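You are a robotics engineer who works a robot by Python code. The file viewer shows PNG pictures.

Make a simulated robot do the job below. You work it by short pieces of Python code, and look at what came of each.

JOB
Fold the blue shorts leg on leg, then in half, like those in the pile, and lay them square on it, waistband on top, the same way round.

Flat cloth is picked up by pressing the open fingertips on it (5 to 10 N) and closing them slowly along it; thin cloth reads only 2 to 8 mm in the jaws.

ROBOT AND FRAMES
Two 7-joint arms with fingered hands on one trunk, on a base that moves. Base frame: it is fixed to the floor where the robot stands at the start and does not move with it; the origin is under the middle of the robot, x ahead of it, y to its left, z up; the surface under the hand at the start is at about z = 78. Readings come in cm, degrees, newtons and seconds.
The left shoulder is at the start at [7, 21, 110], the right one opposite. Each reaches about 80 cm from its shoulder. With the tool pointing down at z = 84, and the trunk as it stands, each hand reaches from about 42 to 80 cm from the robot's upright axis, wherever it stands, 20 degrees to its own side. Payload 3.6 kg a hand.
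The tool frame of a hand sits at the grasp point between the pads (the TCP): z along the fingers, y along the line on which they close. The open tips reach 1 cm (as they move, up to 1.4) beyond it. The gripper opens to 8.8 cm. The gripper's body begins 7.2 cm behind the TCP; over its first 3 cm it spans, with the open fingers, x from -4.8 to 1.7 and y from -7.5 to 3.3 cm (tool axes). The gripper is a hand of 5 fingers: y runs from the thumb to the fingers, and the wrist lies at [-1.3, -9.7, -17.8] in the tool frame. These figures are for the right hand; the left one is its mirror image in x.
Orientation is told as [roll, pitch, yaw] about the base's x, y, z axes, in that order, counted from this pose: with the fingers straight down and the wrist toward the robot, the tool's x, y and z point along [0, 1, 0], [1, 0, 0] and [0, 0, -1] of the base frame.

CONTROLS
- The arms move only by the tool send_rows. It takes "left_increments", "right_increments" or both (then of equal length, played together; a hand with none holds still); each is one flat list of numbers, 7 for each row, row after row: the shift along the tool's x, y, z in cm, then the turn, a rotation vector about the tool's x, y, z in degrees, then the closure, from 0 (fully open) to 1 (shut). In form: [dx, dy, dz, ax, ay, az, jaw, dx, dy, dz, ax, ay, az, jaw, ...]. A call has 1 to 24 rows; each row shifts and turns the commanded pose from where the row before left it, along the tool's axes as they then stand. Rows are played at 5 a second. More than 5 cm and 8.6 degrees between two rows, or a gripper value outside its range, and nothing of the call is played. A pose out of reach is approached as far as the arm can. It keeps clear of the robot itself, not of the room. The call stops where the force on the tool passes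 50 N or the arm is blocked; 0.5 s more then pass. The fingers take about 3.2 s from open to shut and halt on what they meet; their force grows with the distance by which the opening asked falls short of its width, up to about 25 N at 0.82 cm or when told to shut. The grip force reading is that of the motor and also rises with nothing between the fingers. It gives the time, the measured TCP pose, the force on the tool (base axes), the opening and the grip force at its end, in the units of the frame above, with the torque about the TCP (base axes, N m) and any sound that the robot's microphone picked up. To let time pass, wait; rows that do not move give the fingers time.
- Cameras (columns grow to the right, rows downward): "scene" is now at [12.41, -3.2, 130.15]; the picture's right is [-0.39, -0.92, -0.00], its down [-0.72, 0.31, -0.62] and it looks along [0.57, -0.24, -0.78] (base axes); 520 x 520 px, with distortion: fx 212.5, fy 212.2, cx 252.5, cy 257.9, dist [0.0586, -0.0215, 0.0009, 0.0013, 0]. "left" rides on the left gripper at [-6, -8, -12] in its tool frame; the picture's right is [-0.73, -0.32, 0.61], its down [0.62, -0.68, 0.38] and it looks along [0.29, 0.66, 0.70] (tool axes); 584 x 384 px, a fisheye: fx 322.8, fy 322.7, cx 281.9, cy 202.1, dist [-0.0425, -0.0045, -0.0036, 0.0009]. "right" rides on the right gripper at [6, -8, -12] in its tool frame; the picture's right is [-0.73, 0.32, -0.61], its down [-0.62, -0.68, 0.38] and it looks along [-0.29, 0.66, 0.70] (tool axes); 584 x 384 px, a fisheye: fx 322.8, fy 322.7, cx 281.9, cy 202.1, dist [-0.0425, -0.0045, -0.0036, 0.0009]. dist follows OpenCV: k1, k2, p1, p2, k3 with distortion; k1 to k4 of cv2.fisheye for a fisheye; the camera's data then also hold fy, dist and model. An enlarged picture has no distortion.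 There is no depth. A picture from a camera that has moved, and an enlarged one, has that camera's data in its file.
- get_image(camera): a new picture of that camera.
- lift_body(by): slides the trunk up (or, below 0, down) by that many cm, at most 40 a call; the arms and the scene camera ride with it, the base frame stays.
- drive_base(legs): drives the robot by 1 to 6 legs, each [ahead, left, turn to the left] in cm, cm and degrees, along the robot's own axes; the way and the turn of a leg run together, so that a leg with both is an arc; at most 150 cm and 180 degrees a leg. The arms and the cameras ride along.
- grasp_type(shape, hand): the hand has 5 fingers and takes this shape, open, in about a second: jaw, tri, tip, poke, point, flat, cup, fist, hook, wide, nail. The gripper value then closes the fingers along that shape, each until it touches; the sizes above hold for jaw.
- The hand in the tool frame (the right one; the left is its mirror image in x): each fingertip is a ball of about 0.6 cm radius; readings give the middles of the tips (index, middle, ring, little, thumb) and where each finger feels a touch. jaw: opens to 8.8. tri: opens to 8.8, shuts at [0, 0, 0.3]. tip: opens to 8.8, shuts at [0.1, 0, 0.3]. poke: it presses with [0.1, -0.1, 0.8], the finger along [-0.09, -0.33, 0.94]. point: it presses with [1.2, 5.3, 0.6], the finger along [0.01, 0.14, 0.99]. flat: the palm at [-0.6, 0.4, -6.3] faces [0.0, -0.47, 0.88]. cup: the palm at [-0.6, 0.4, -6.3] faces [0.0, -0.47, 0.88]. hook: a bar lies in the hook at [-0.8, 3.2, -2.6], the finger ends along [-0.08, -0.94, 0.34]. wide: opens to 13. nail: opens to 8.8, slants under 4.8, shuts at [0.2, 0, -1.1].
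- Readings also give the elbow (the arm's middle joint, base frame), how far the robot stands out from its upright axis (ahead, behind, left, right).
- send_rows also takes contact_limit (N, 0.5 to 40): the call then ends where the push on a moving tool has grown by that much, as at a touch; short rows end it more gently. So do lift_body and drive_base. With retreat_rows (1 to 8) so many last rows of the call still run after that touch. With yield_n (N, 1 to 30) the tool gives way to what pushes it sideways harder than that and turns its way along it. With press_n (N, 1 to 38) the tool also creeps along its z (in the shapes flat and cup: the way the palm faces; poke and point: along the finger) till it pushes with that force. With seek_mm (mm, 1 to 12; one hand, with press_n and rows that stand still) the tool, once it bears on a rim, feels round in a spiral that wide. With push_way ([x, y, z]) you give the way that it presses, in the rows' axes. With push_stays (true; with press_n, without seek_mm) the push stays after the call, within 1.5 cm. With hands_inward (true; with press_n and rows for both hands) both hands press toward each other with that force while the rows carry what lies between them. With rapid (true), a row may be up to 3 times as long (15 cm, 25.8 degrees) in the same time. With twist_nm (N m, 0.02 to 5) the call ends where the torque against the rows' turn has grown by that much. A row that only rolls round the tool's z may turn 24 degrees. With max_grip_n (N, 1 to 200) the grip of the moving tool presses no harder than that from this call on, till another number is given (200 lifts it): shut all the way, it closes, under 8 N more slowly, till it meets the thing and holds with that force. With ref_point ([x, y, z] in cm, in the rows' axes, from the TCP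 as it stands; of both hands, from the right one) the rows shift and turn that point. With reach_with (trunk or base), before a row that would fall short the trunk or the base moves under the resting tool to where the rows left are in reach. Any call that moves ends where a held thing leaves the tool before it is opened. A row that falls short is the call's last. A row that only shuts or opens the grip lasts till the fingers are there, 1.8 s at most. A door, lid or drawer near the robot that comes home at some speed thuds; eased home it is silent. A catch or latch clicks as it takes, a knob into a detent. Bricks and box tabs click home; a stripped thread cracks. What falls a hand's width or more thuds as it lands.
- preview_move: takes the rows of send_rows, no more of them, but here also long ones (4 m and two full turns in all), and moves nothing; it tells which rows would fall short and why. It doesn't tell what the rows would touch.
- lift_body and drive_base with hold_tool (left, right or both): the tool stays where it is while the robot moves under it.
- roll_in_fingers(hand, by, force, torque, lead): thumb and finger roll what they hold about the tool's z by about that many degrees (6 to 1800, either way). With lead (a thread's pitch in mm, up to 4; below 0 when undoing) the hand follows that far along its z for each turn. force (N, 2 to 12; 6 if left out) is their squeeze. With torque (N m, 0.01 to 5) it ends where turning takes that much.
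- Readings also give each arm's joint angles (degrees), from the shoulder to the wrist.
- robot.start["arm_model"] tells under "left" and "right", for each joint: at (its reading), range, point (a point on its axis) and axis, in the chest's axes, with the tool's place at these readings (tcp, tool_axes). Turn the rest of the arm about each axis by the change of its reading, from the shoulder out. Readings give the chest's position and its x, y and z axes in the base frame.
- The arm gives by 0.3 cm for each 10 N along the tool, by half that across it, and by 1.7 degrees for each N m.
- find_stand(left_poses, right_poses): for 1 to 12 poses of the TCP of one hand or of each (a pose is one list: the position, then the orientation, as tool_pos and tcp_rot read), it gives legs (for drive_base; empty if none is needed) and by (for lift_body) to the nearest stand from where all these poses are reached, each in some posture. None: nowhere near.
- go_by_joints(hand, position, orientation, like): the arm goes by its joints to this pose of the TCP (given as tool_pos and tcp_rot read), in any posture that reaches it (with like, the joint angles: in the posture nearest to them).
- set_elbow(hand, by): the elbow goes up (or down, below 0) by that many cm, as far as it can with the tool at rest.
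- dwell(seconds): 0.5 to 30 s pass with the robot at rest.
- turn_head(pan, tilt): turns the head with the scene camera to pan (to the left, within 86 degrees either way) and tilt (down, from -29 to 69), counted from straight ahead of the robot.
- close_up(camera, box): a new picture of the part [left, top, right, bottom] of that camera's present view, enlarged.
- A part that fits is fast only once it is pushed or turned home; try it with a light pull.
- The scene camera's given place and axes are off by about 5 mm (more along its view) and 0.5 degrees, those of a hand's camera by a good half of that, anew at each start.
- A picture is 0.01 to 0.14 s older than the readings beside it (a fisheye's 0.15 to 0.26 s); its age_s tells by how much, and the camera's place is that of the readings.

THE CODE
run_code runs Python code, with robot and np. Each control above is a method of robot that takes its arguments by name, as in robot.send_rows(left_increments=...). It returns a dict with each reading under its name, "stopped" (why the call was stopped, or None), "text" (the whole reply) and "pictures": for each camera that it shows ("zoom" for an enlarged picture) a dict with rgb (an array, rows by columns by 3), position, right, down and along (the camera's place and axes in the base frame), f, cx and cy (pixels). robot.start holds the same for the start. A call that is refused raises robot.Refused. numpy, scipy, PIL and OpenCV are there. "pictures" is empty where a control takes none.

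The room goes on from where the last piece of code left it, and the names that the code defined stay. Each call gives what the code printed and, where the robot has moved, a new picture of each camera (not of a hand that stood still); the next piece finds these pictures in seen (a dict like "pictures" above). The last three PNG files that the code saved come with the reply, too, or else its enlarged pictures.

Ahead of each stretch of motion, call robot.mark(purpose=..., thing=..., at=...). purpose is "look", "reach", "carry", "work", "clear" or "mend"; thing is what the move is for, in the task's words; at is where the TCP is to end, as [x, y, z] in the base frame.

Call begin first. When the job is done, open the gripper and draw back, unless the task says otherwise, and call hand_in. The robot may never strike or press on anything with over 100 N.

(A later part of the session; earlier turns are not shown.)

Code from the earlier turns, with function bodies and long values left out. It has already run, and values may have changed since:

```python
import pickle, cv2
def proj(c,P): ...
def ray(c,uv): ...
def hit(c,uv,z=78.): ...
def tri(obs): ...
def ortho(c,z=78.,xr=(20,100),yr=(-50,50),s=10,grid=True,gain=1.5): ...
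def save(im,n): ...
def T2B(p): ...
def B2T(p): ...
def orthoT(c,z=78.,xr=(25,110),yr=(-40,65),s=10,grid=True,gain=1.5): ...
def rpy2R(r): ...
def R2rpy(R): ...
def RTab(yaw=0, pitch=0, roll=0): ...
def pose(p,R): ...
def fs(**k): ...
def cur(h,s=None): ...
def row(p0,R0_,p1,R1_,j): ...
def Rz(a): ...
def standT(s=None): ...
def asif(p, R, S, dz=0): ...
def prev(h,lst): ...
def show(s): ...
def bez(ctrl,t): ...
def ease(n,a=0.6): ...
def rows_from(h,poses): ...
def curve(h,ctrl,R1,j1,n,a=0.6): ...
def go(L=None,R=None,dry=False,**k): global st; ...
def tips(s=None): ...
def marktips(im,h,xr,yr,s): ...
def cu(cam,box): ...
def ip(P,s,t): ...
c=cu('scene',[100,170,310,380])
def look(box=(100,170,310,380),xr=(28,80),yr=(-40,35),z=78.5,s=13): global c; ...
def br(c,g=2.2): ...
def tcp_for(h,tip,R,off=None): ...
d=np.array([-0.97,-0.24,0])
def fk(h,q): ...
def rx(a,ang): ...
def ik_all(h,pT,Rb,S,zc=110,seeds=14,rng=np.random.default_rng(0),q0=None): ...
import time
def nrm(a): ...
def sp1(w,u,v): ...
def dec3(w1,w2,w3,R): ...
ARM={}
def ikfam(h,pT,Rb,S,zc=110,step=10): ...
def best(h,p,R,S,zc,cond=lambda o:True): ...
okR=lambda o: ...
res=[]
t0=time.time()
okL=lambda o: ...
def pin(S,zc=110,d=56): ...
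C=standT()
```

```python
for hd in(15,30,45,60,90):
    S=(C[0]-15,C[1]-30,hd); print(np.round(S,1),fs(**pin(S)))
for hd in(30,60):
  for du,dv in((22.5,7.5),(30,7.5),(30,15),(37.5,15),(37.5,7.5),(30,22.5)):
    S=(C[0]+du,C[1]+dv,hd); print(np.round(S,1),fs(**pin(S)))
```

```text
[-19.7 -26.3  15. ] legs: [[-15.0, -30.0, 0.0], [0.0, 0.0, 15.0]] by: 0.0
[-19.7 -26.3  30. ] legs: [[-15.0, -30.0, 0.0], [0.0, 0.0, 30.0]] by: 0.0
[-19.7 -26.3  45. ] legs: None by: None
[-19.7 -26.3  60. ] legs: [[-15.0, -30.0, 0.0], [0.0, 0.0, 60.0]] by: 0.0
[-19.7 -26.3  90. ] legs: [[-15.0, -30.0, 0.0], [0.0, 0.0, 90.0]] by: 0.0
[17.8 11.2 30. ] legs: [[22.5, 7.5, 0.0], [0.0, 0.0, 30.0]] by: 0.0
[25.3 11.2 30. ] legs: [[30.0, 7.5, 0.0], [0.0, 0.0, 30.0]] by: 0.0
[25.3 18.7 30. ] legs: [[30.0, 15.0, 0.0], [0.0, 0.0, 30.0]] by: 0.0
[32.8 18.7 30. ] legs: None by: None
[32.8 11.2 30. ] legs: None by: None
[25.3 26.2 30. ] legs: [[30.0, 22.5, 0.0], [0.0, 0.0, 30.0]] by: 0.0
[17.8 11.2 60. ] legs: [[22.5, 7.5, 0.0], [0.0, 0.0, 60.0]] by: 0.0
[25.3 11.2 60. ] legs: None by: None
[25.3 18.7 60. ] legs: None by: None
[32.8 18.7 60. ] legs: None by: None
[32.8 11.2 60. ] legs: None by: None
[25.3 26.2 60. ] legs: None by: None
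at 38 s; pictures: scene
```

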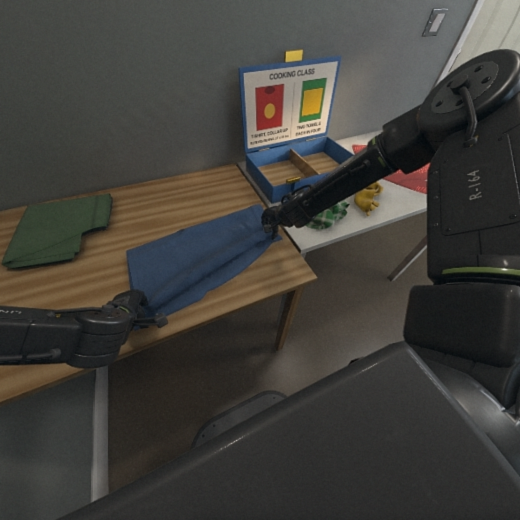

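```python
t0=time.time()
okL=lambda o:o[2][1]<52 and o[2][2]>98 and o[1][2]<0 and o[1][5]<0
okR=lambda o:o[2][2]>97
for S in((32,14,0),(32,20,0),(32,25,0),(32,20,-10),(32,25,-10),(29,25,-20),(32,14,10),(32,20,10)):
  for zc in(112,120,128):
    line=[]
    for yaw in(-55,-70,-90):
        line.append([round(best('left',p,RTab(yaw,0,0),S,zc,okL)[0]) for p in([92,25,104],[91,46,83])])
    rr=[[round(best('right',p,RTab(86,pit,0),S,zc,okR)[0]) for p in([73,27,104],[72,47.5,83])] for pit in(0,-20)]
    print(S,zc,line,rr)
print(time.time()-t0)
```

```text
(32, 14, 0) 112 [[29, -1], [21, -1], [9, 5]] [[35, -1], [20, -1]]
(32, 14, 0) 120 [[33, 8], [30, 3], [15, -1]] [[36, -1], [22, -1]]
(32, 14, 0) 128 [[40, 32], [34, -1], [20, -1]] [[36, -1], [22, -1]]
(32, 20, 0) 112 [[26, -1], [25, -1], [12, -1]] [[37, 9], [25, -1]]
(32, 20, 0) 120 [[23, -1], [23, -1], [18, -1]] [[34, 7], [28, -1]]
(32, 20, 0) 128 [[21, 12], [34, 11], [24, -1]] [[36, 1], [29, -1]]
(32, 25, 0) 112 [[18, -1], [9, -1], [12, -1]] [[32, 19], [24, 6]]
(32, 25, 0) 120 [[15, -1], [11, -1], [19, -1]] [[29, 18], [27, 4]]
(32, 25, 0) 128 [[13, -1], [11, -1], [25, -1]] [[31, 14], [28, -1]]
(32, 20, -10) 112 [[9, -1], [11, -1], [16, -1]] [[33, -1], [20, -1]]
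(32, 20, -10) 120 [[6, -1], [8, -1], [18, -1]] [[34, -1], [21, -1]]
(32, 20, -10) 128 [[7, -1], [7, -1], [29, 3]] [[34, -1], [21, -1]]
(32, 25, -10) 112 [[3, -1], [1, -1], [5, -1]] [[32, 6], [23, -1]]
(32, 25, -10) 120 [[0, -1], [-1, -1], [5, -1]] [[38, 5], [28, -1]]
(32, 25, -10) 128 [[2, -1], [-1, -1], [5, -1]] [[37, -1], [28, -1]]
(29, 25, -20) 112 [[-1, -1], [-1, 2], [9, -1]] [[26, -1], [13, -1]]
(29, 25, -20) 120 [[-1, -1], [-1, -1], [9, -1]] [[27, -1], [15, -1]]
(29, 25, -20) 128 [[2, -1], [6, -1], [8, -1]] [[27, -1], [15, -1]]
(32, 14, 10) 112 [[27, -1], [17, 2], [0, -1]] [[36, 10], [25, -1]]
(32, 14, 10) 120 [[36, 17], [26, -1], [8, -1]] [[33, 7], [27, -1]]
(32, 14, 10) 128 [[37, -1], [30, -1], [13, -1]] [[34, -1], [29, -1]]
(32, 20, 10) 112 [[29, -1], [20, -1], [0, 1]] [[28, 23], [24, 9]]
(32, 20, 10) 120 [[34, 2], [28, 3], [10, -1]] [[25, 21], [27, 6]]
(32, 20, 10) 128 [[35, 24], [30, -1], [13, -1]] [[26, 17], [28, -1]]
3.139993667602539
at 38 s; pictures: none, as the robot has not moved
```

```python
def branches(h,p,R,S,zc):
    f=ikfam(h,p,R,S,zc); out={}
    for m,q,e in f:
        k=(q[1]>90,q[2]>0,q[5]>0)
        if k not in out and e[2]>96: out[k]=(round(m),q.round().astype(int).tolist(),e.round().tolist())
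    for v in out.values(): print('     ',v)
C=standT()
RS=RTab(14,-20); tr=tcp_for('right',[57.2,-12.5,79.55],RS)
print('brush start'); branches('right',tr,RS,C,110)
print('brush end'); branches('right',tr+d*12,RS,C,110)
for S in((2,0,0),(8,0,0),(2,4,-10),(-2,-4,0)):
  for zc in(110,120):
    print('pick',S,zc); print('   R'); branches('right',[44,-1.5,79.5],RTab(88),S,zc); print('   L'); branches('left',[63,-1.5,79.5],RTab(-88),S,zc)
S=(31,20,10)
for p in([73,27,104],[72,47.5,83]): print('lay R',p); branches('right',p,RTab(80),S,127)
for p in([92,25,104],[91,46,83]): print('lay L',p); branches('left',p,RTab(-50),S,127)
```

```text
brush start
      (27, [96, 34, -116, 83, 88, -54, 37], [29.0, -32.0, 112.0])
      (27, [96, 34, -116, 83, -92, 54, -143], [29.0, -32.0, 112.0])
brush end
      (24, [103, 51, -123, 115, 73, -55, 55], [23.0, -40.0, 114.0])
      (24, [103, 51, -123, 115, -107, 55, -125], [23.0, -40.0, 114.0])
      (6, [-60, 141, 34, 115, 80, -39, 61], [25.0, -35.0, 120.0])
      (6, [-60, 141, 34, 115, -100, 39, -119], [25.0, -35.0, 120.0])
pick (2, 0, 0) 110
   R
      (35, [83, 37, -105, 109, 91, -38, -22], [35.0, -37.0, 106.0])
      (19, [100, 30, -127, 109, -73, 22, 153], [36.0, -34.0, 113.0])
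   L
      (28, [87, 5, -118, 41, -32, 52, 106], [39.0, 21.0, 107.0])
      (27, [83, 6, -109, 41, 137, -54, -70], [39.0, 22.0, 106.0])
pick (2, 0, 0) 120
   R
      (42, [62, 34, -95, 98, 82, -39, -30], [32.0, -36.0, 107.0])
      (27, [44, 33, -72, 98, -108, 54, 145], [29.0, -35.0, 101.0])
   L
pick (8, 0, 0) 110
   R
      (22, [92, 37, -118, 122, 77, -30, -2], [41.0, -37.0, 110.0])
      (4, [59, 42, -81, 122, -108, 55, 168], [36.0, -39.0, 98.0])
   L
      (36, [84, 18, -106, 70, 121, -45, -53], [45.0, 28.0, 106.0])
      (36, [84, 18, -106, 70, -59, 45, 127], [45.0, 28.0, 106.0])
pick (8, 0, 0) 120
   R
      (34, [68, 37, -109, 110, 68, -31, -11], [39.0, -37.0, 110.0])
      (19, [29, 34, -61, 110, -120, 62, 149], [29.0, -36.0, 97.0])
   L
      (36, [72, 13, -105, 55, 122, -42, -65], [44.0, 25.0, 110.0])
      (36, [72, 13, -105, 55, -58, 42, 115], [44.0, 25.0, 110.0])
pick (2, 4, -10) 110
   R
      (40, [83, 29, -105, 102, 102, -41, -36], [30.0, -35.0, 106.0])
      (31, [92, 27, -116, 102, -68, 33, 140], [31.0, -34.0, 110.0])
   L
      (35, [86, 20, -110, 57, -47, 46, 120], [43.0, 26.0, 107.0])
      (31, [81, 21, -100, 57, 121, -50, -56], [43.0, 27.0, 105.0])
pick (2, 4, -10) 120
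   R
      (40, [72, 25, -107, 90, 100, -35, -45], [30.0, -33.0, 110.0])
      (37, [72, 25, -107, 90, -80, 35, 135], [30.0, -33.0, 110.0])
   L
      (35, [72, 12, -106, 38, -46, 46, 106], [41.0, 22.0, 110.0])
      (33, [69, 12, -96, 38, 123, -48, -71], [41.0, 22.0, 109.0])
      (4, [80, -19, 137, 38, -85, -61, -112], [39.0, 11.0, 113.0])
      (4, [80, -19, 137, 38, 95, 61, 68], [39.0, 11.0, 113.0])
pick (-2, -4, 0) 110
   R
      (42, [84, 27, -105, 96, 99, -38, -27], [33.0, -36.0, 106.0])
      (22, [98, 21, -125, 96, -60, 24, 143], [34.0, -34.0, 113.0])
   L
pick (-2, -4, 0) 120
   R
      (42, [65, 24, -97, 85, 89, -39, -36], [31.0, -35.0, 107.0])
      (30, [78, 21, -117, 85, -73, 25, 141], [34.0, -33.0, 113.0])
   L
lay R [73, 27, 104]
      (26, [99, 36, -111, 118, 79, -37, 17], [70.0, -11.0, 130.0])
      (14, [116, 28, -131, 118, -96, 20, -158], [69.0, -7.0, 138.0])
lay R [72, 47.5, 83]
      (17, [55, -6, -92, 60, 58, -38, 1], [65.0, 11.0, 110.0])
      (10, [36, -10, -60, 60, -143, 53, 162], [58.0, 12.0, 104.0])
lay L [92, 25, 104]
      (34, [91, 11, -103, 64, 104, -42, -11], [64.0, 50.0, 127.0])
      (16, [105, 4, -131, 64, -39, 28, 154], [64.0, 47.0, 133.0])
lay L [91, 46, 83]
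      (28, [68, 17, -109, 30, -37, 40, 105], [60.0, 53.0, 115.0])
      (28, [56, 15, -56, 30, 89, -52, -67], [58.0, 52.0, 111.0])
      (15, [49, 2, 3, 30, 35, -66, -75], [58.0, 48.0, 109.0])
      (15, [49, 2, 3, 30, -145, 66, 105], [58.0, 48.0, 109.0])
at 38 s; pictures: none, as the robot has not moved
```

```python
RS=RTab(14,-20)
tl=tcp_for('left',[50.3,9.5,79.55],RS); tr=tcp_for('right',[57.2,-12.5,79.55],RS)
robot.mark(purpose='mend',thing='rolled side seam of the blue shorts',at=[float(a) for a in T2B(tl)])
r=go(L=curve('left',[[39,16,89],tl+[0,0,7.5]],RS,0,9),R=curve('right',[[52.5,-24.3,88],[50,-22,93]],RTab(7,-12),0,9))
if r:
    ps=pose(tr+[0,0,11],RS)
    try:
        st=robot.go_by_joints(hand='right',position=ps[:3],orientation=ps[3:],like=[105,38,-116,88,90,-60,35]); show(st)
    except robot.Refused as e: print('refused',e)
look()
```

```text
t 40.9 stopped None stand [-4.7  3.7 -0.1] chest z 109.96
left T [46.06  7.56 89.05] rpyT [-0.  19.8 14. ] F [-0.5, 1.2, 0.5] open 8.71 grip 0.0 elbowT [ 31.   33.  119.6] q [111.5, 20.6, -118.3, 100.0, 88.9, -67.1, 92.5]
right T [ 50.02 -21.98  92.99] rpyT [ 0.  12.2  7.2] F [0.5, 0.2, -0.4] open 8.61 grip 0.1 elbowT [ 21. -37. 125.] q [-45.0, 137.7, 30.7, 102.2, 101.9, -41.1, 38.9]
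t 45.1 stopped None stand [-4.7  3.7 -0.1] chest z 109.91
left T [46.09  7.54 89.07] rpyT [-0.  19.8 14. ] F [-0.6, 1.6, 0.2] open 8.71 grip 0.1 elbowT [ 31.   33.1 119.5] q [111.4, 20.7, -118.0, 100.0, 88.8, -67.4, 92.4]
right T [ 52.49 -12.68  92.55] rpyT [ 0.2 20.  14. ] F [0.9, 0.8, -0.7] open 8.61 grip 0.1 elbowT [ 27.8 -33.9 116.4] q [106.4, 37.5, -109.2, 88.3, 93.3, -67.4, 36.0]
at 45 s; pictures: scene, right, left, c.png, b.png, a.png
```

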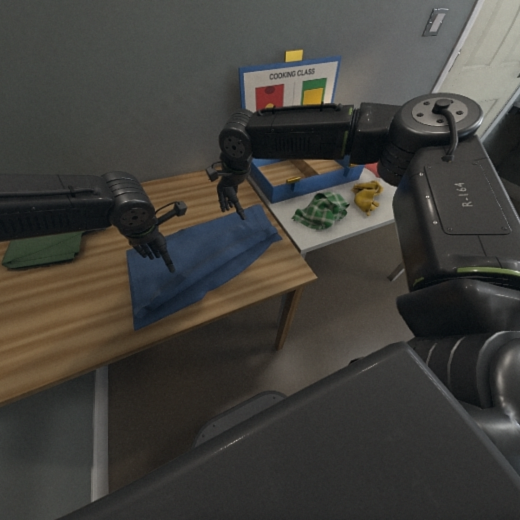

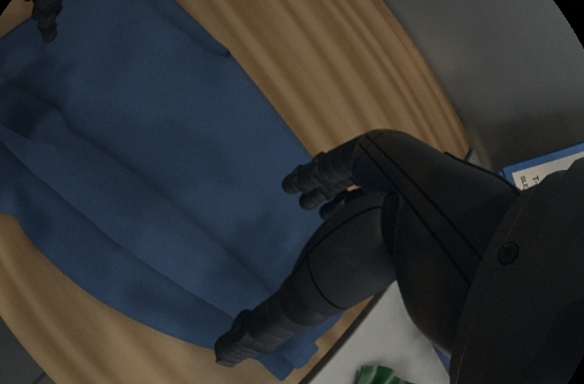

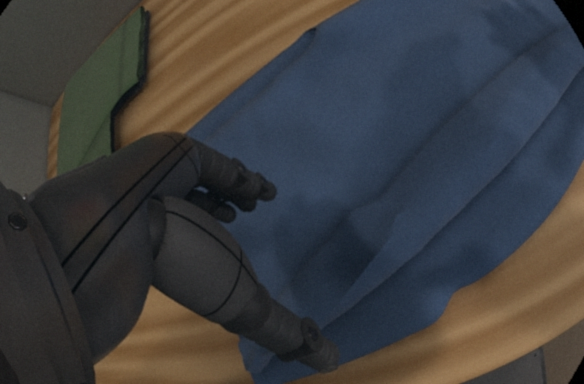

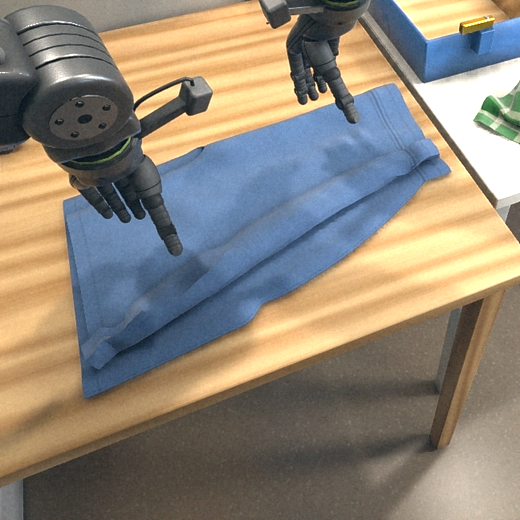

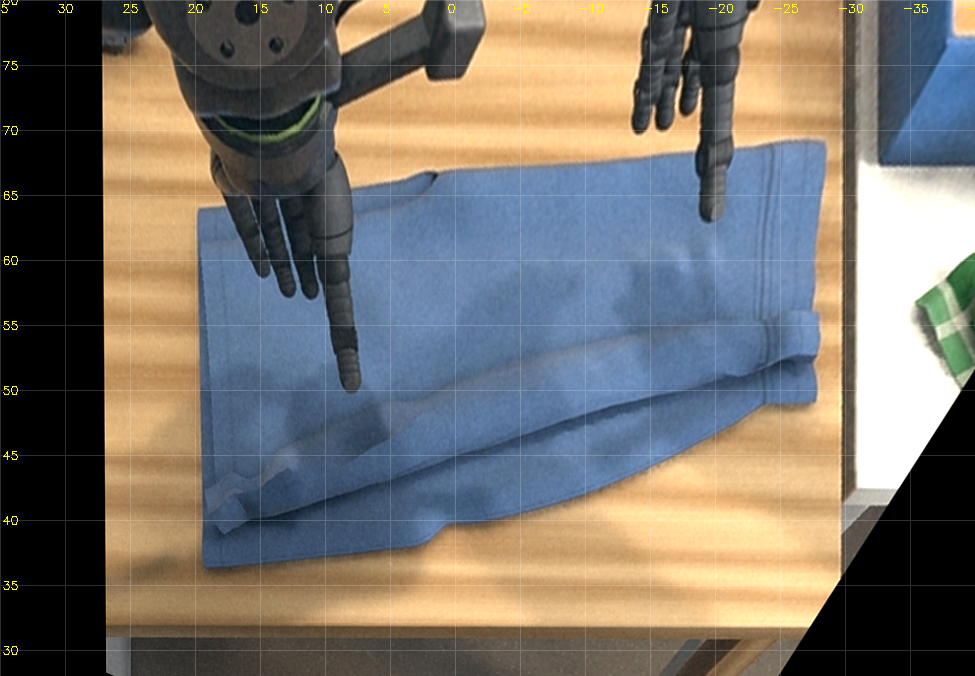

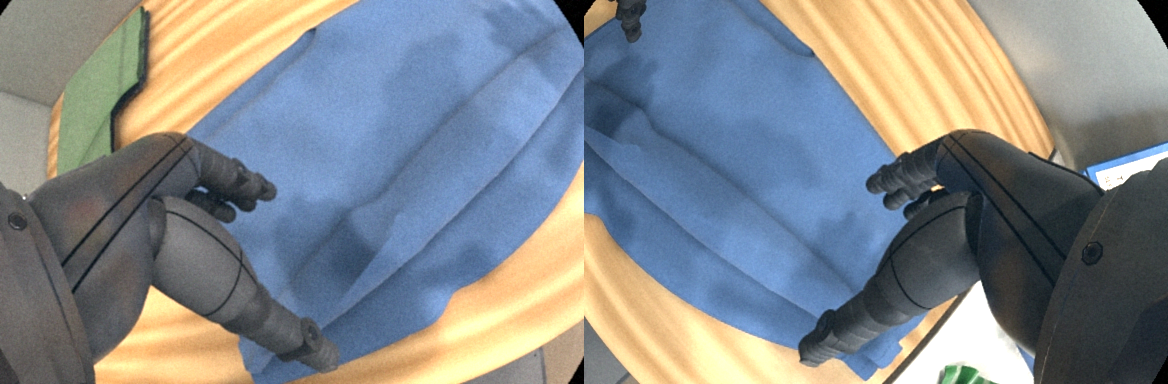

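```python
P3=dict(seen)
def con(im,lo=20,hi=130): return np.clip((im.astype(float)-lo)*255/(hi-lo),0,255).astype(np.uint8)
save(np.vstack([orthoT(P3['left'],z=79,xr=(32,62),yr=(-32,24),s=18,gain=2.6),orthoT(P3['right'],z=79,xr=(32,62),yr=(-32,24),s=18,gain=2.6)]),'a.png')
for nm,obs in {'notch':[(P3['left'],(350,211)),(P3['right'],(62,117)),(c,(216,249))]}.items():
    p,e=tri(obs); print(nm,B2T(p).round(2),np.round(e,2))
a3=cu('scene',[125,275,185,335]); b3=cu('scene',[240,205,300,265])
save(np.hstack([br(a3,2.6),br(b3,2.6)]),'c.png')
```

```text
notch [48.86  4.85 79.42] [1.12 0.23 1.35]
at 45 s; pictures: a.png, c.png
```

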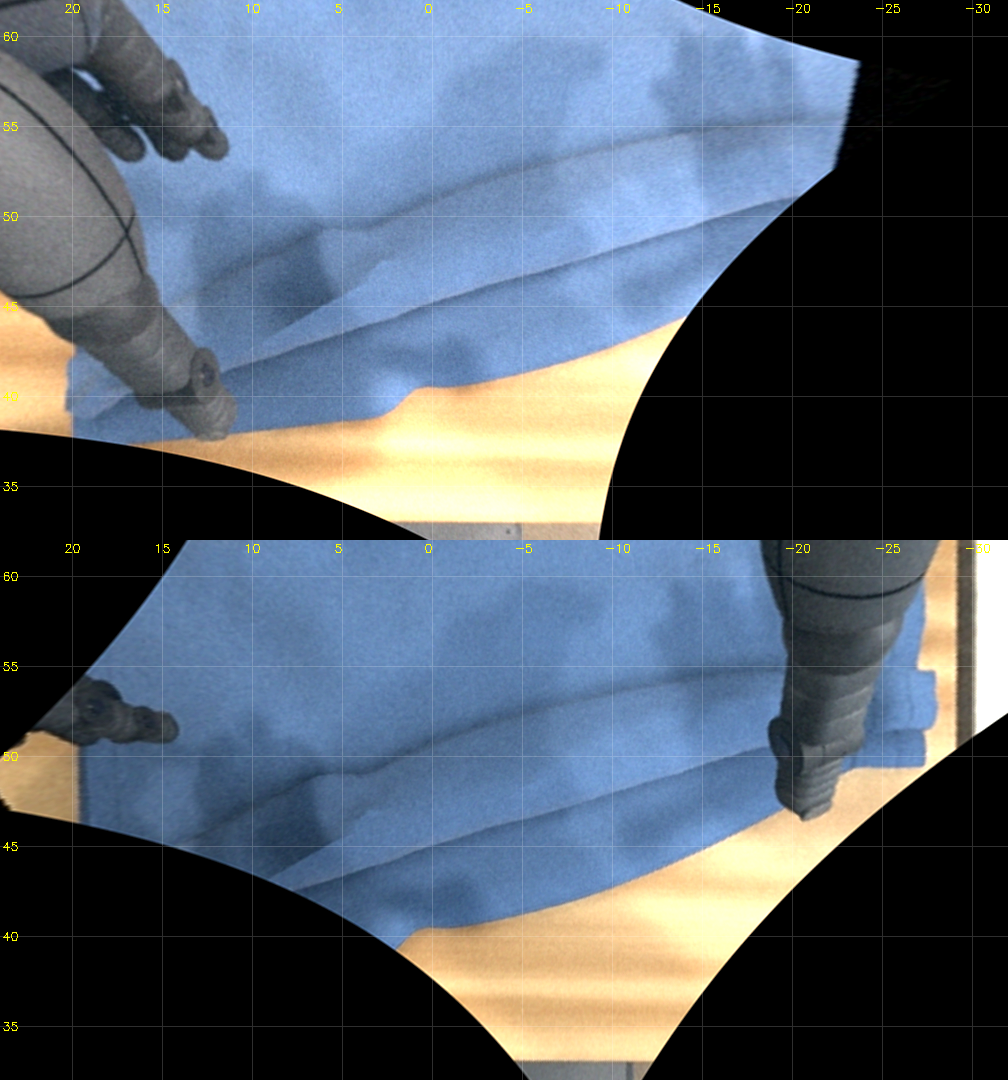

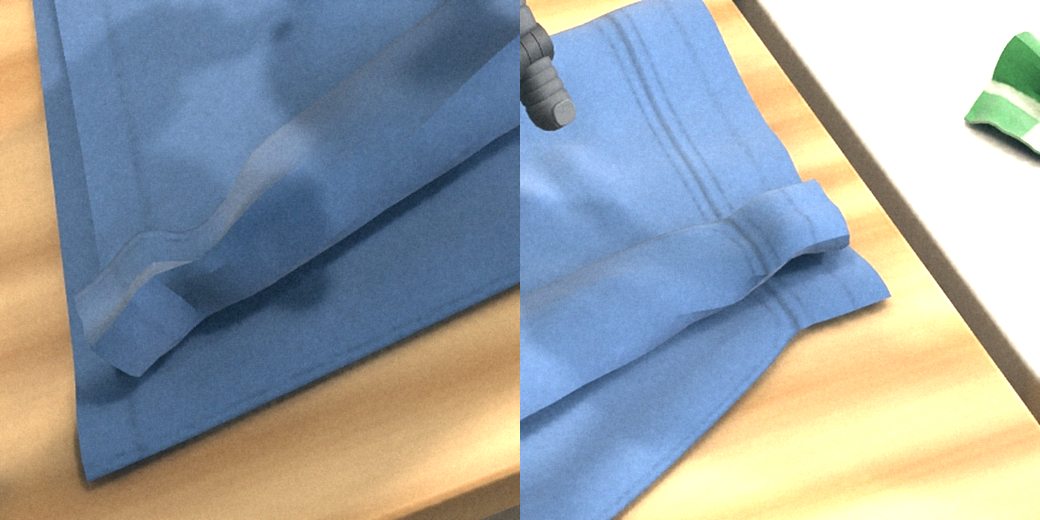

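```python
tl=tcp_for('left',[49.6,10.5,79.5],RS); tr=tcp_for('right',[56.2,-13,79.5],RS)
L=curve('left',[tl+[0.6,0,2.5],tl],RS,0,9); R=curve('right',[tr+[0.6,0,2.5],tr],RS,0,9)
for s_ in np.linspace(0.8,6.4,8):
    L.append((tl+d*s_,RS,0)); R.append((tr+d*s_,RS,0))
go(L=L,R=R); tips(); look()
```

```text
t 49.3 stopped None stand [-4.7  3.7 -0.1] chest z 110.01
left T [39.18  7.03 81.49] rpyT [ 0.  19.8 14.1] F [1.2, 1.1, 0.9] open 8.71 grip 0.1 elbowT [ 32.   32.4 116.6] q [105.9, 19.3, -123.5, 113.0, 75.0, -63.8, 111.7]
right T [ 45.2  -14.77  81.55] rpyT [-0.2 20.  13.9] F [1.4, 0.3, 0.0] open 8.61 grip 0.1 elbowT [ 25.3 -38.1 112.2] q [98.8, 46.9, -116.8, 106.6, 75.8, -57.4, 50.5]
left tips tool [[-0.53, 4.59, 0.33], [0.9, 4.96, 0.34], [2.3, 5.13, 0.0], [3.64, 4.52, -1.46], [0.0, -5.09, 0.1]] 
   T [[43.39, 7.54, 79.62], [43.38, 9.01, 79.49], [43.31, 10.44, 79.75], [42.9, 11.72, 81.33], [34.51, 5.86, 83.12]] {}
right tips tool [[0.47, 5.05, 0.14], [-0.94, 5.01, 0.38], [-2.34, 5.1, 0.05], [-3.61, 4.75, -1.58], [-0.02, -5.01, 0.11]] 
   T [[49.65, -13.19, 79.69], [49.87, -14.58, 79.48], [50.4, -15.89, 79.77], [50.93, -17.07, 81.42], [40.6, -15.93, 83.16]] {}
at 49 s; pictures: scene, right, left, c.png, b.png, a.png
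```

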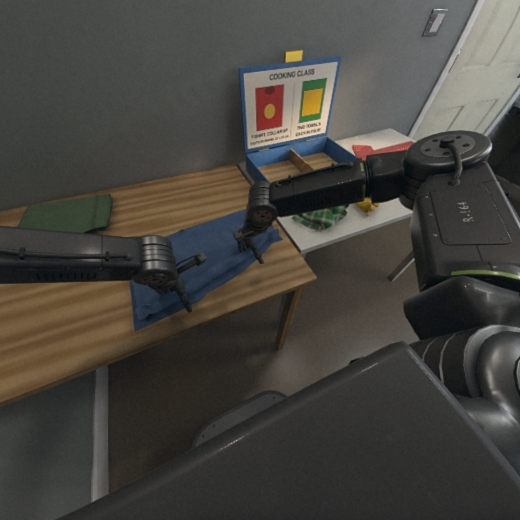

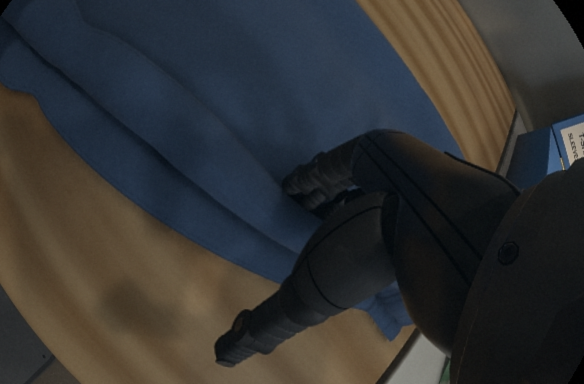

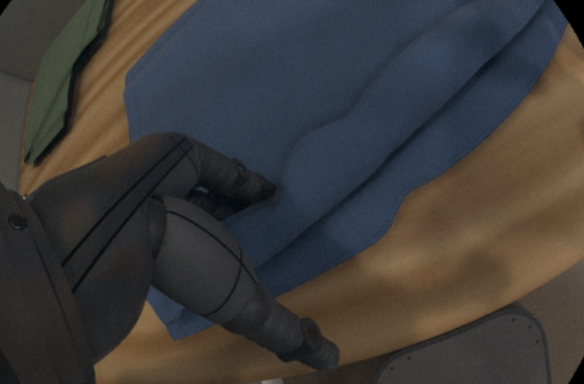

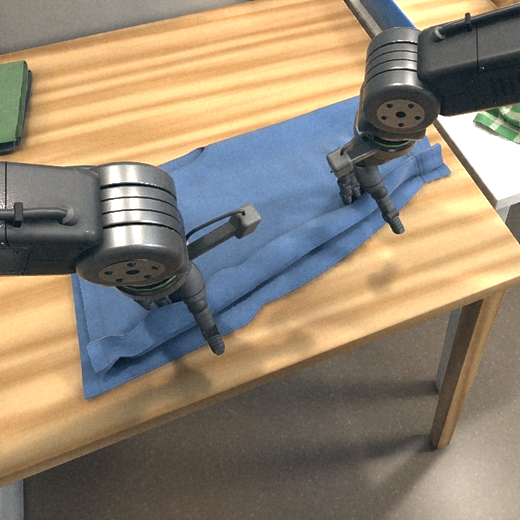

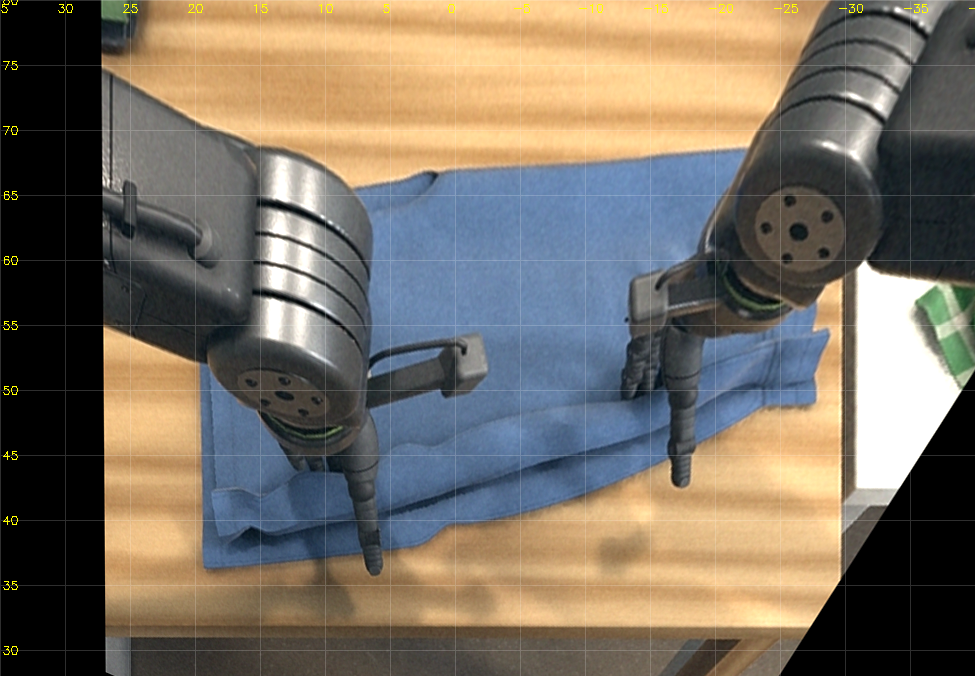

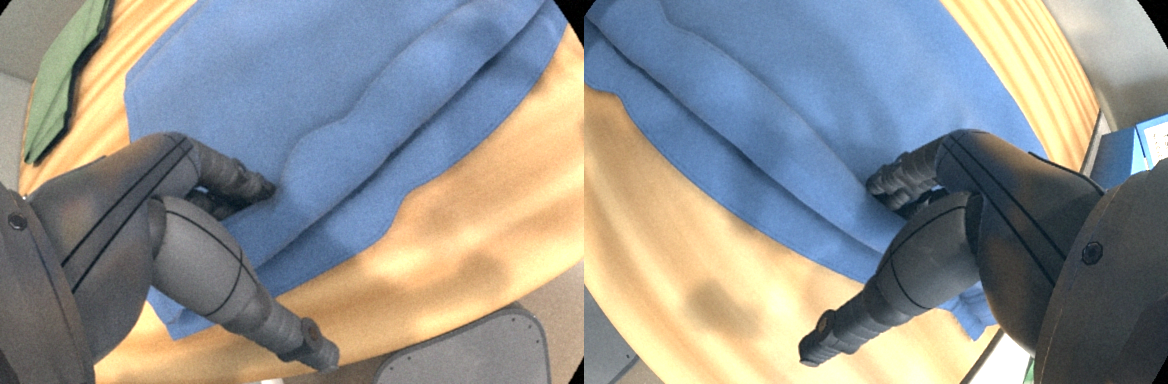

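```python
L=[];R=[]
for s_,z in zip(np.linspace(7.2,14.4,10),[0,0.05,0.15,0.3,0.5,0.7,1.0,1.4,1.9,2.6]):
    L.append((tl+d*s_+[0,0,z],RS,0)); R.append((tr+d*s_+[0,0,z],RS,0))
go(L=L,R=R); look()
```

```text
t 51.9 stopped None stand [-4.7  3.7 -0.1] chest z 110.01
left T [31.4   5.06 84.13] rpyT [ 0.1 19.7 14.1] F [-0.2, 1.4, 0.0] open 8.71 grip 0.0 elbowT [ 31.9  30.8 118.6] q [109.2, 16.3, -119.4, 126.9, 75.4, -69.8, 126.6]
right T [ 37.49 -16.73  84.15] rpyT [-0.2 20.  13.9] F [0.8, -0.1, -0.5] open 8.61 grip 0.0 elbowT [ 20.2 -42.5 113.1] q [104.3, 59.3, -118.4, 125.9, 71.4, -62.8, 56.8]
at 52 s; pictures: scene, right, left, c.png, b.png, a.png
```

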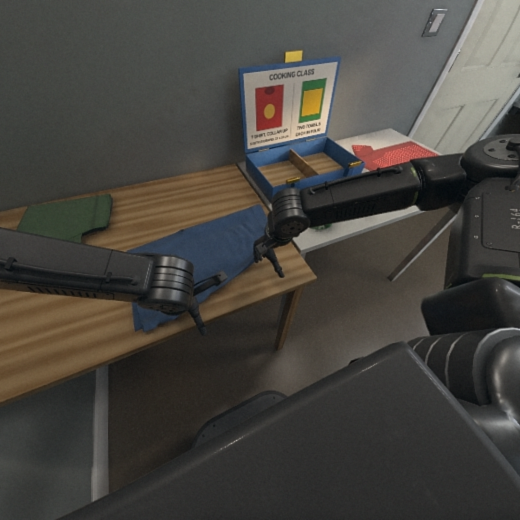

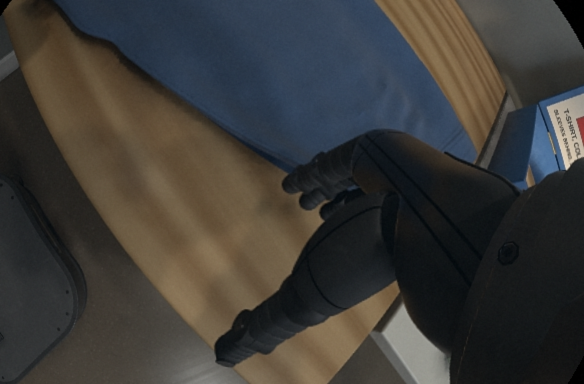

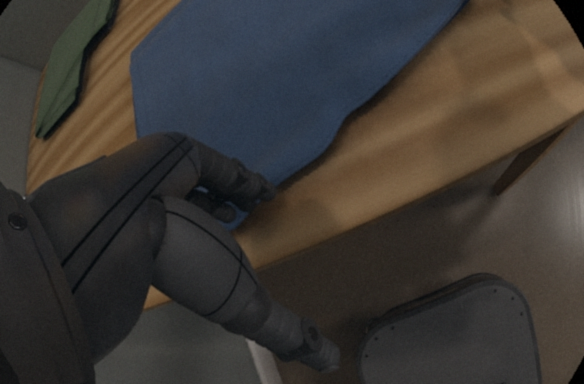

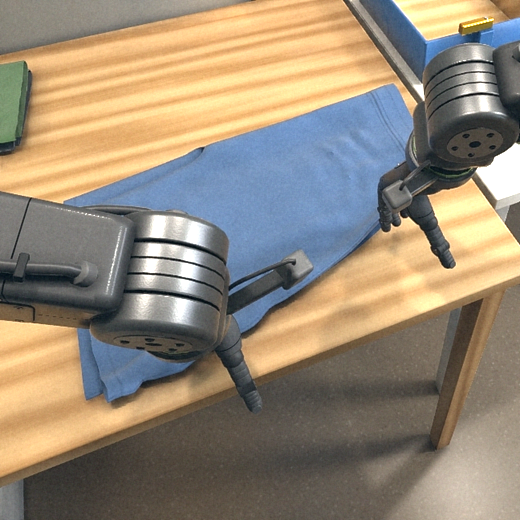

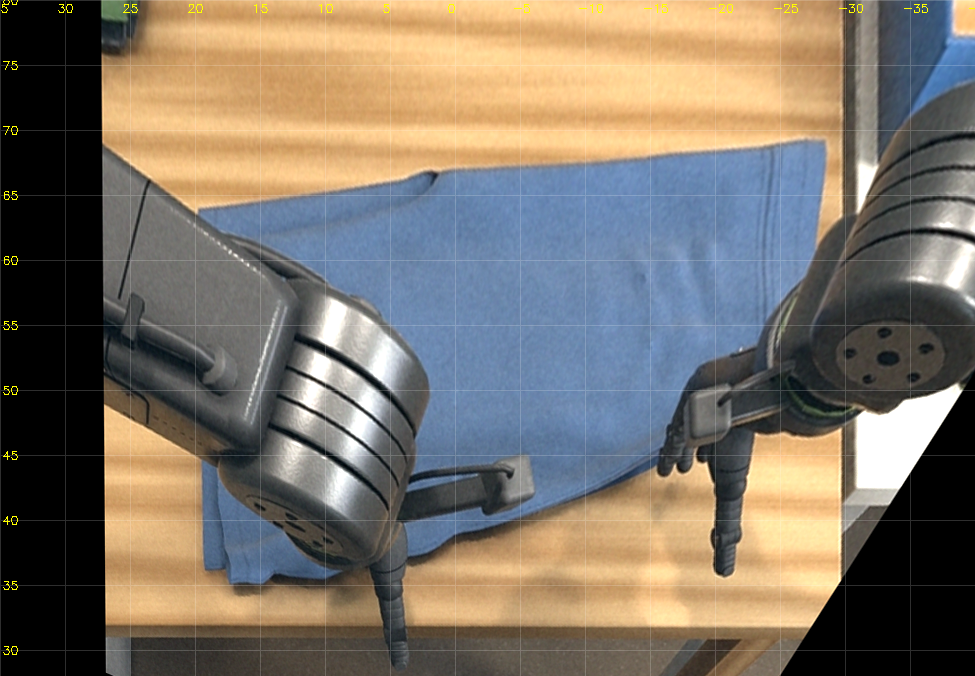

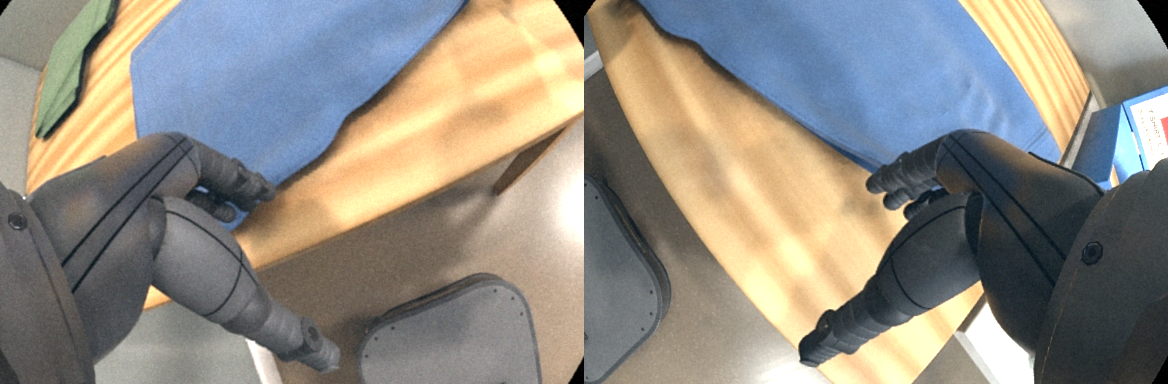

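```python
for S in((4,3.7,0),(6,3.7,0),(6,0,0),(4,3.7,-6)):
    print(S,best('left',[61.7,-2.3,79.5],RTab(-90),S,110,lambda o:o[1][5]<0 and o[1][2]<0)[:2],best('right',[44,-2.3,79.5],RTab(90),S,110,lambda o:o[1][5]<0 and o[1][0]>0)[:2])
robot.mark(purpose='reach',thing='crosswise fold line of the blue shorts',at=[float(a) for a in T2B([61.7,-2.3,79.5])])
C=standT(); du,dv=5.5-C[0],0.5-C[1]
L=curve('left',[[34,9,95],[50,8,93],[61.7-du,-2.3-dv,89]],RTab(-90),0,20,a=0.5)
R=curve('right',[[37,-17,92],[35,-8,92],[44-du,-2.3-dv,89]],RTab(90),0,20,a=0.5)
go(L=L,R=R,dry=True)
```

```text
(4, 3.7, 0) (np.float64(29.217351818688684), array([  81.82537197,    6.21735182, -102.88175306,   51.09965464,
        125.13578647,  -51.03443932,  -60.24803675])) (np.float64(29.14513623125569), array([  92.25056113,   43.36600442, -117.63130847,  114.85486377,
         99.6194748 ,  -31.37793735,  -30.38495469]))
(6, 3.7, 0) (np.float64(32.73314100210618), array([  83.27224877,    9.733141  , -104.86892506,   60.3608788 ,
        123.20633919,  -46.97413721,  -55.08477615])) (np.float64(24.72161583372346), array([  92.34714555,   44.76689387, -118.40179626,  119.27838417,
         93.62364666,  -30.66104303,  -24.383435  ]))
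(6, 0, 0) (np.float64(33.671896213894684), array([  83.555033  ,   15.75969034, -104.68616947,   65.05373539,
        123.08714287,  -47.32810379,  -56.73269871])) (np.float64(26.455016281169492), array([  91.93212557,   37.86101858, -117.54075736,  117.54498372,
         88.77153539,  -29.66920514,  -15.43792685]))
(4, 3.7, -6) (np.float64(33.804428914937716), array([  82.71351103,   17.48771568, -103.11744313,   62.25986623,
        121.65877902,  -47.19557109,  -54.4941916 ])) (np.float64(34.47200700593373), array([  82.60752069,   37.47276878, -104.99373825,  109.52799299,
         97.47391124,  -40.42076969,  -32.72107292]))
PREVIEW every row is in reach
left fingertips at the last pose, as now bent (base frame): [[47.0, -20.0, 88.6], [48.2, -20.8, 88.6], [49.5, -21.4, 88.9], [50.9, -21.2, 90.4], [50.6, -11.0, 88.7]]
right fingertips at the last pose, as now bent (base frame): [[33.4, -5.1, 88.9], [34.8, -5.6, 88.7], [36.1, -5.9, 89.1], [37.2, -6.7, 90.7], [30.7, -14.8, 88.9]]
at 52 s; pictures: scene
```

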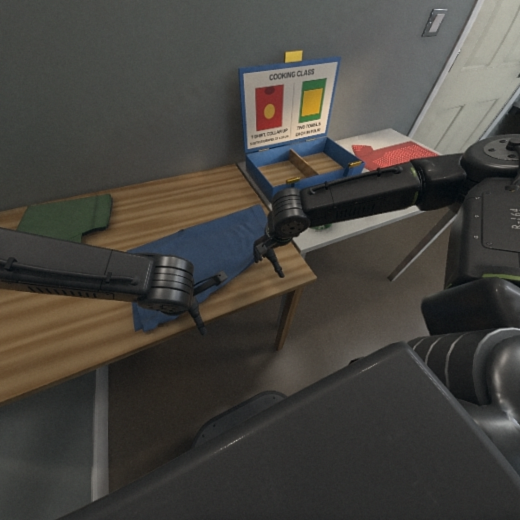

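```python
r=go(L=L,R=R)
if r:
    st=robot.drive_base(legs=[[float(du),float(dv),0]]); show(st)
look(box=(90,180,340,430),xr=(28,80),yr=(-40,35))
```

```text
t 56.4 stopped None stand [-4.7  3.7 -0.1] chest z 109.94
left T [51.39  0.85 88.84] rpyT [ -0.4  -0.2 -90.3] F [-0.5, 0.7, 0.5] open 8.71 grip 0.0 elbowT [ 32.8  32.1 109.5] q [89.7, 19.5, -95.5, 72.5, 117.6, -56.3, -46.2]
right T [33.74  0.95 89.08] rpyT [ 0.1 -0.2 90. ] F [-0.1, 0.0, 0.2] open 8.61 grip 0.0 elbowT [ 26.7 -36.3 112.9] q [98.9, 42.9, -105.9, 123.9, 99.0, -41.9, -15.1]
t 58.3 stopped None stand [ 5.9  0.7 -0.5] chest z 109.94
left T [61.73 -2.3  88.87] rpyT [ -0.3  -0.2 -90.3] F [0.3, 0.2, -0.7] open 8.71 grip 0.2 elbowT [ 43.2  29.  109.5] q [89.7, 19.5, -95.6, 72.5, 117.6, -56.3, -46.2]
right T [44.04 -2.21 89.11] rpyT [ 0.  -0.2 90. ] F [-0.2, 0.1, 0.3] open 8.61 grip 0.0 elbowT [ 37.1 -39.5 112.9] q [98.9, 43.0, -105.9, 124.0, 99.0, -41.8, -15.0]
at 58 s; pictures: scene, right, left, c.png, b.png, a.png
```

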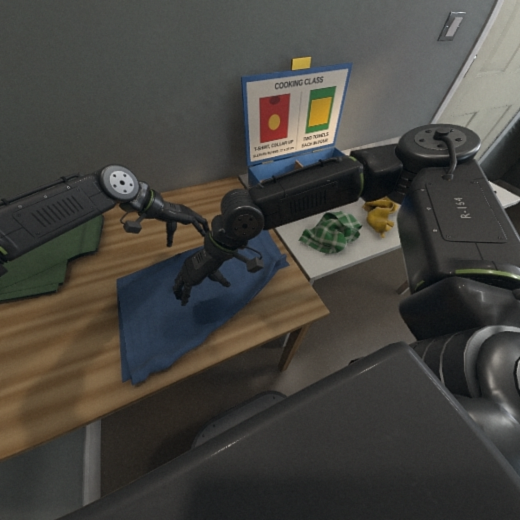

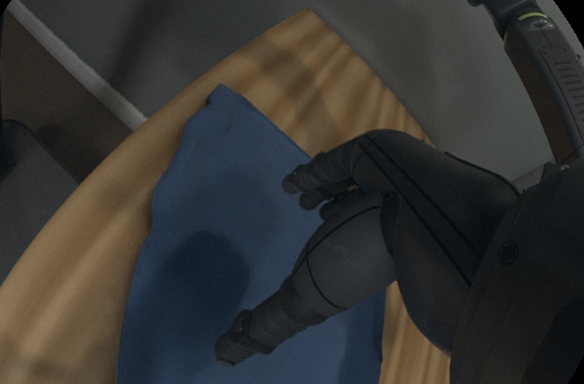

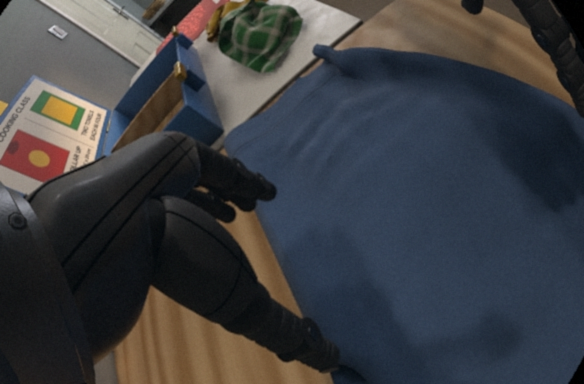

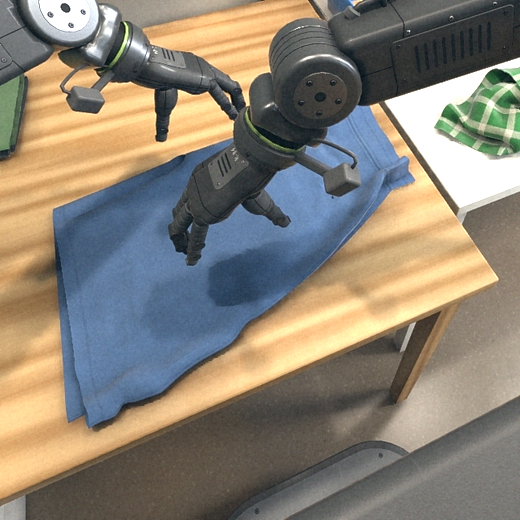

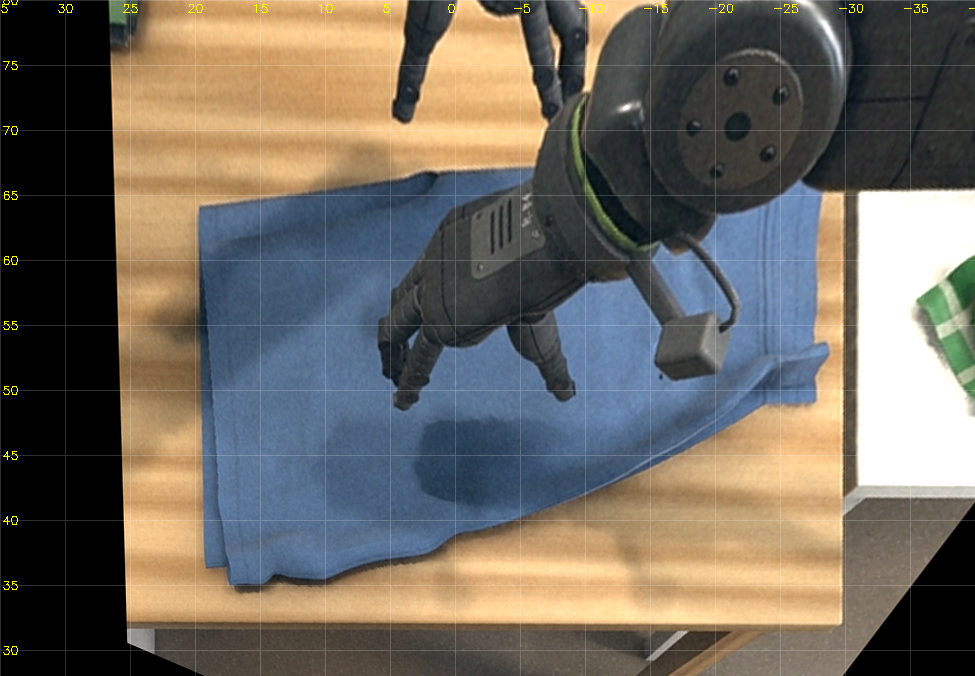

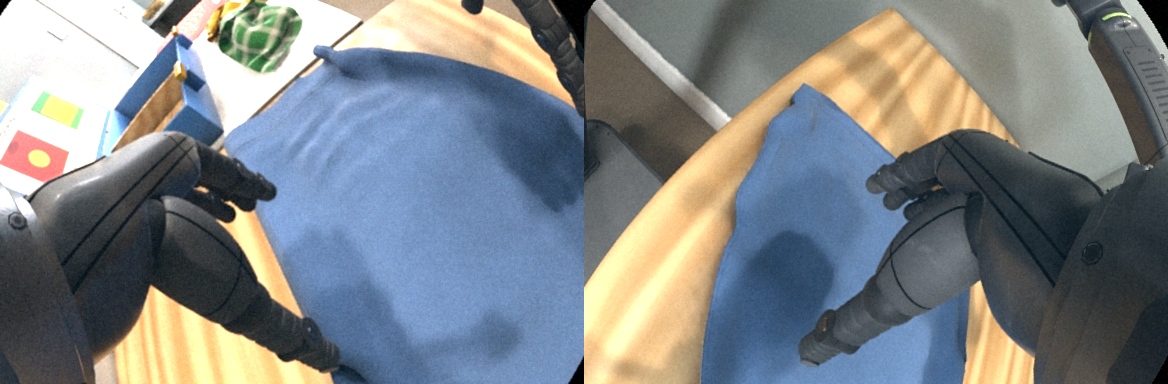

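```python
a=cu('left',[280,10,400,130]); b=cu('scene',[245,230,305,290])
save(np.hstack([br(a,2.4),cv2.resize(br(b,2.4),(584,584))]),'a.png')
ZL,ZS=a,b
```

```text
at 58 s; pictures: a.png
```

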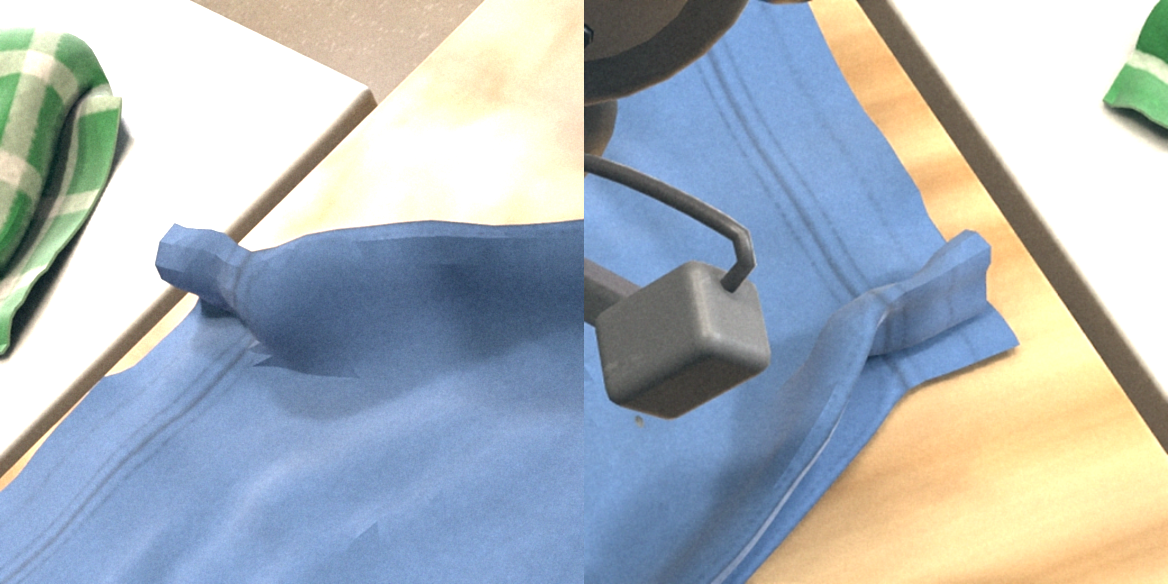

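```python
k=520/584
p,e=tri([(ZL,(175,226)),(ZS,((988-584)*k,248*k))]);print(B2T(p),e)
p,e=tri([(ZL,(157,262)),(ZS,((968-584)*k,231*k))]);print(B2T(p),e)
p,e=tri([(ZL,(243,255)),(ZS,((886-584)*k,312*k))]);print(B2T(p),e)
for uv in((985,305),(872,356),(1018,345),(895,390)): print(B2T(hit(ZS,((uv[0]-584)*k,uv[1]*k),78.6)).round(1))
```

```text
[ 50.87007961 -27.24897036  81.93443098] [0.35903355800186537, 0.35903355800185854]
[ 51.88365935 -27.15338198  81.60711364] [0.3306218504067541, 0.3306218504067671]
[ 50.2364598  -23.57110101  81.75890189] [0.5683867584369612, 0.5683867584369656]
[ 50.7 -27.5  78.6]
[ 50.3 -23.3  78.6]
[ 49.  -27.6  78.6]
[ 48.9 -23.4  78.6]
at 58 s; pictures: none, as the robot has not moved
```

```python
robot.mark(purpose='mend',thing='curled waistband corner of the blue shorts',at=[float(a) for a in T2B([47.3,-23.9,79.6])])
R=curve('right',[[48,-20,89],[56.5,-23.9,88],[55,-23.9,80.4]],RTab(90),0.6,11,a=0.4)
for u_,z in zip(np.linspace(54,47.3,9),[80.3,80.3,80.25,80.2,80.1,80.0,79.85,79.7,79.55]): R.append((np.array([u_,-23.9,z]),RTab(90),0.6))
go(R=R); tips()
a=cu('left',[280,10,400,130]); b=cu('right',[150,130,380,360])
save(np.hstack([br(a,2.4),br(b,2.4)]),'a.png')
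```

```text
t 62.9 stopped None stand [ 5.9  0.7 -0.5] chest z 109.98
left T [61.79 -2.35 88.82] rpyT [ -0.4  -0.2 -90.3] F [-0.1, 0.7, -0.1] open 8.71 grip 0.1 elbowT [ 43.2  29.  109.5] q [89.6, 19.5, -95.6, 72.3, 117.6, -56.3, -46.4]
right T [ 47.33 -23.91  79.52] rpyT [ 0.1 -0.2 90. ] F [1.3, -0.2, 0.9] open 3.56 grip 0.1 elbowT [ 25.4 -48.6 107.8] q [83.6, 70.8, -105.8, 108.5, 117.7, -50.8, -69.8]
left tips tool [[-0.53, 4.59, 0.33], [0.9, 4.96, 0.34], [2.3, 5.13, 0.0], [3.64, 4.52, -1.46], [0.0, -5.09, 0.1]] 
   T [[61.23, -6.94, 88.51], [62.66, -7.32, 88.49], [64.06, -7.5, 88.82], [65.41, -6.89, 90.27], [61.81, 2.74, 88.7]] {}
right tips tool [[0.52, 2.34, 0.42], [-0.88, 2.42, 0.3], [-2.39, 2.42, -0.05], [-3.53, 2.57, -1.02], [-0.03, -2.41, 0.15]] 
   T [[46.81, -21.57, 79.11], [48.21, -21.49, 79.23], [49.72, -21.49, 79.57], [50.86, -21.35, 80.54], [47.36, -26.32, 79.36]] {}
at 63 s; pictures: scene, right, a.png
```

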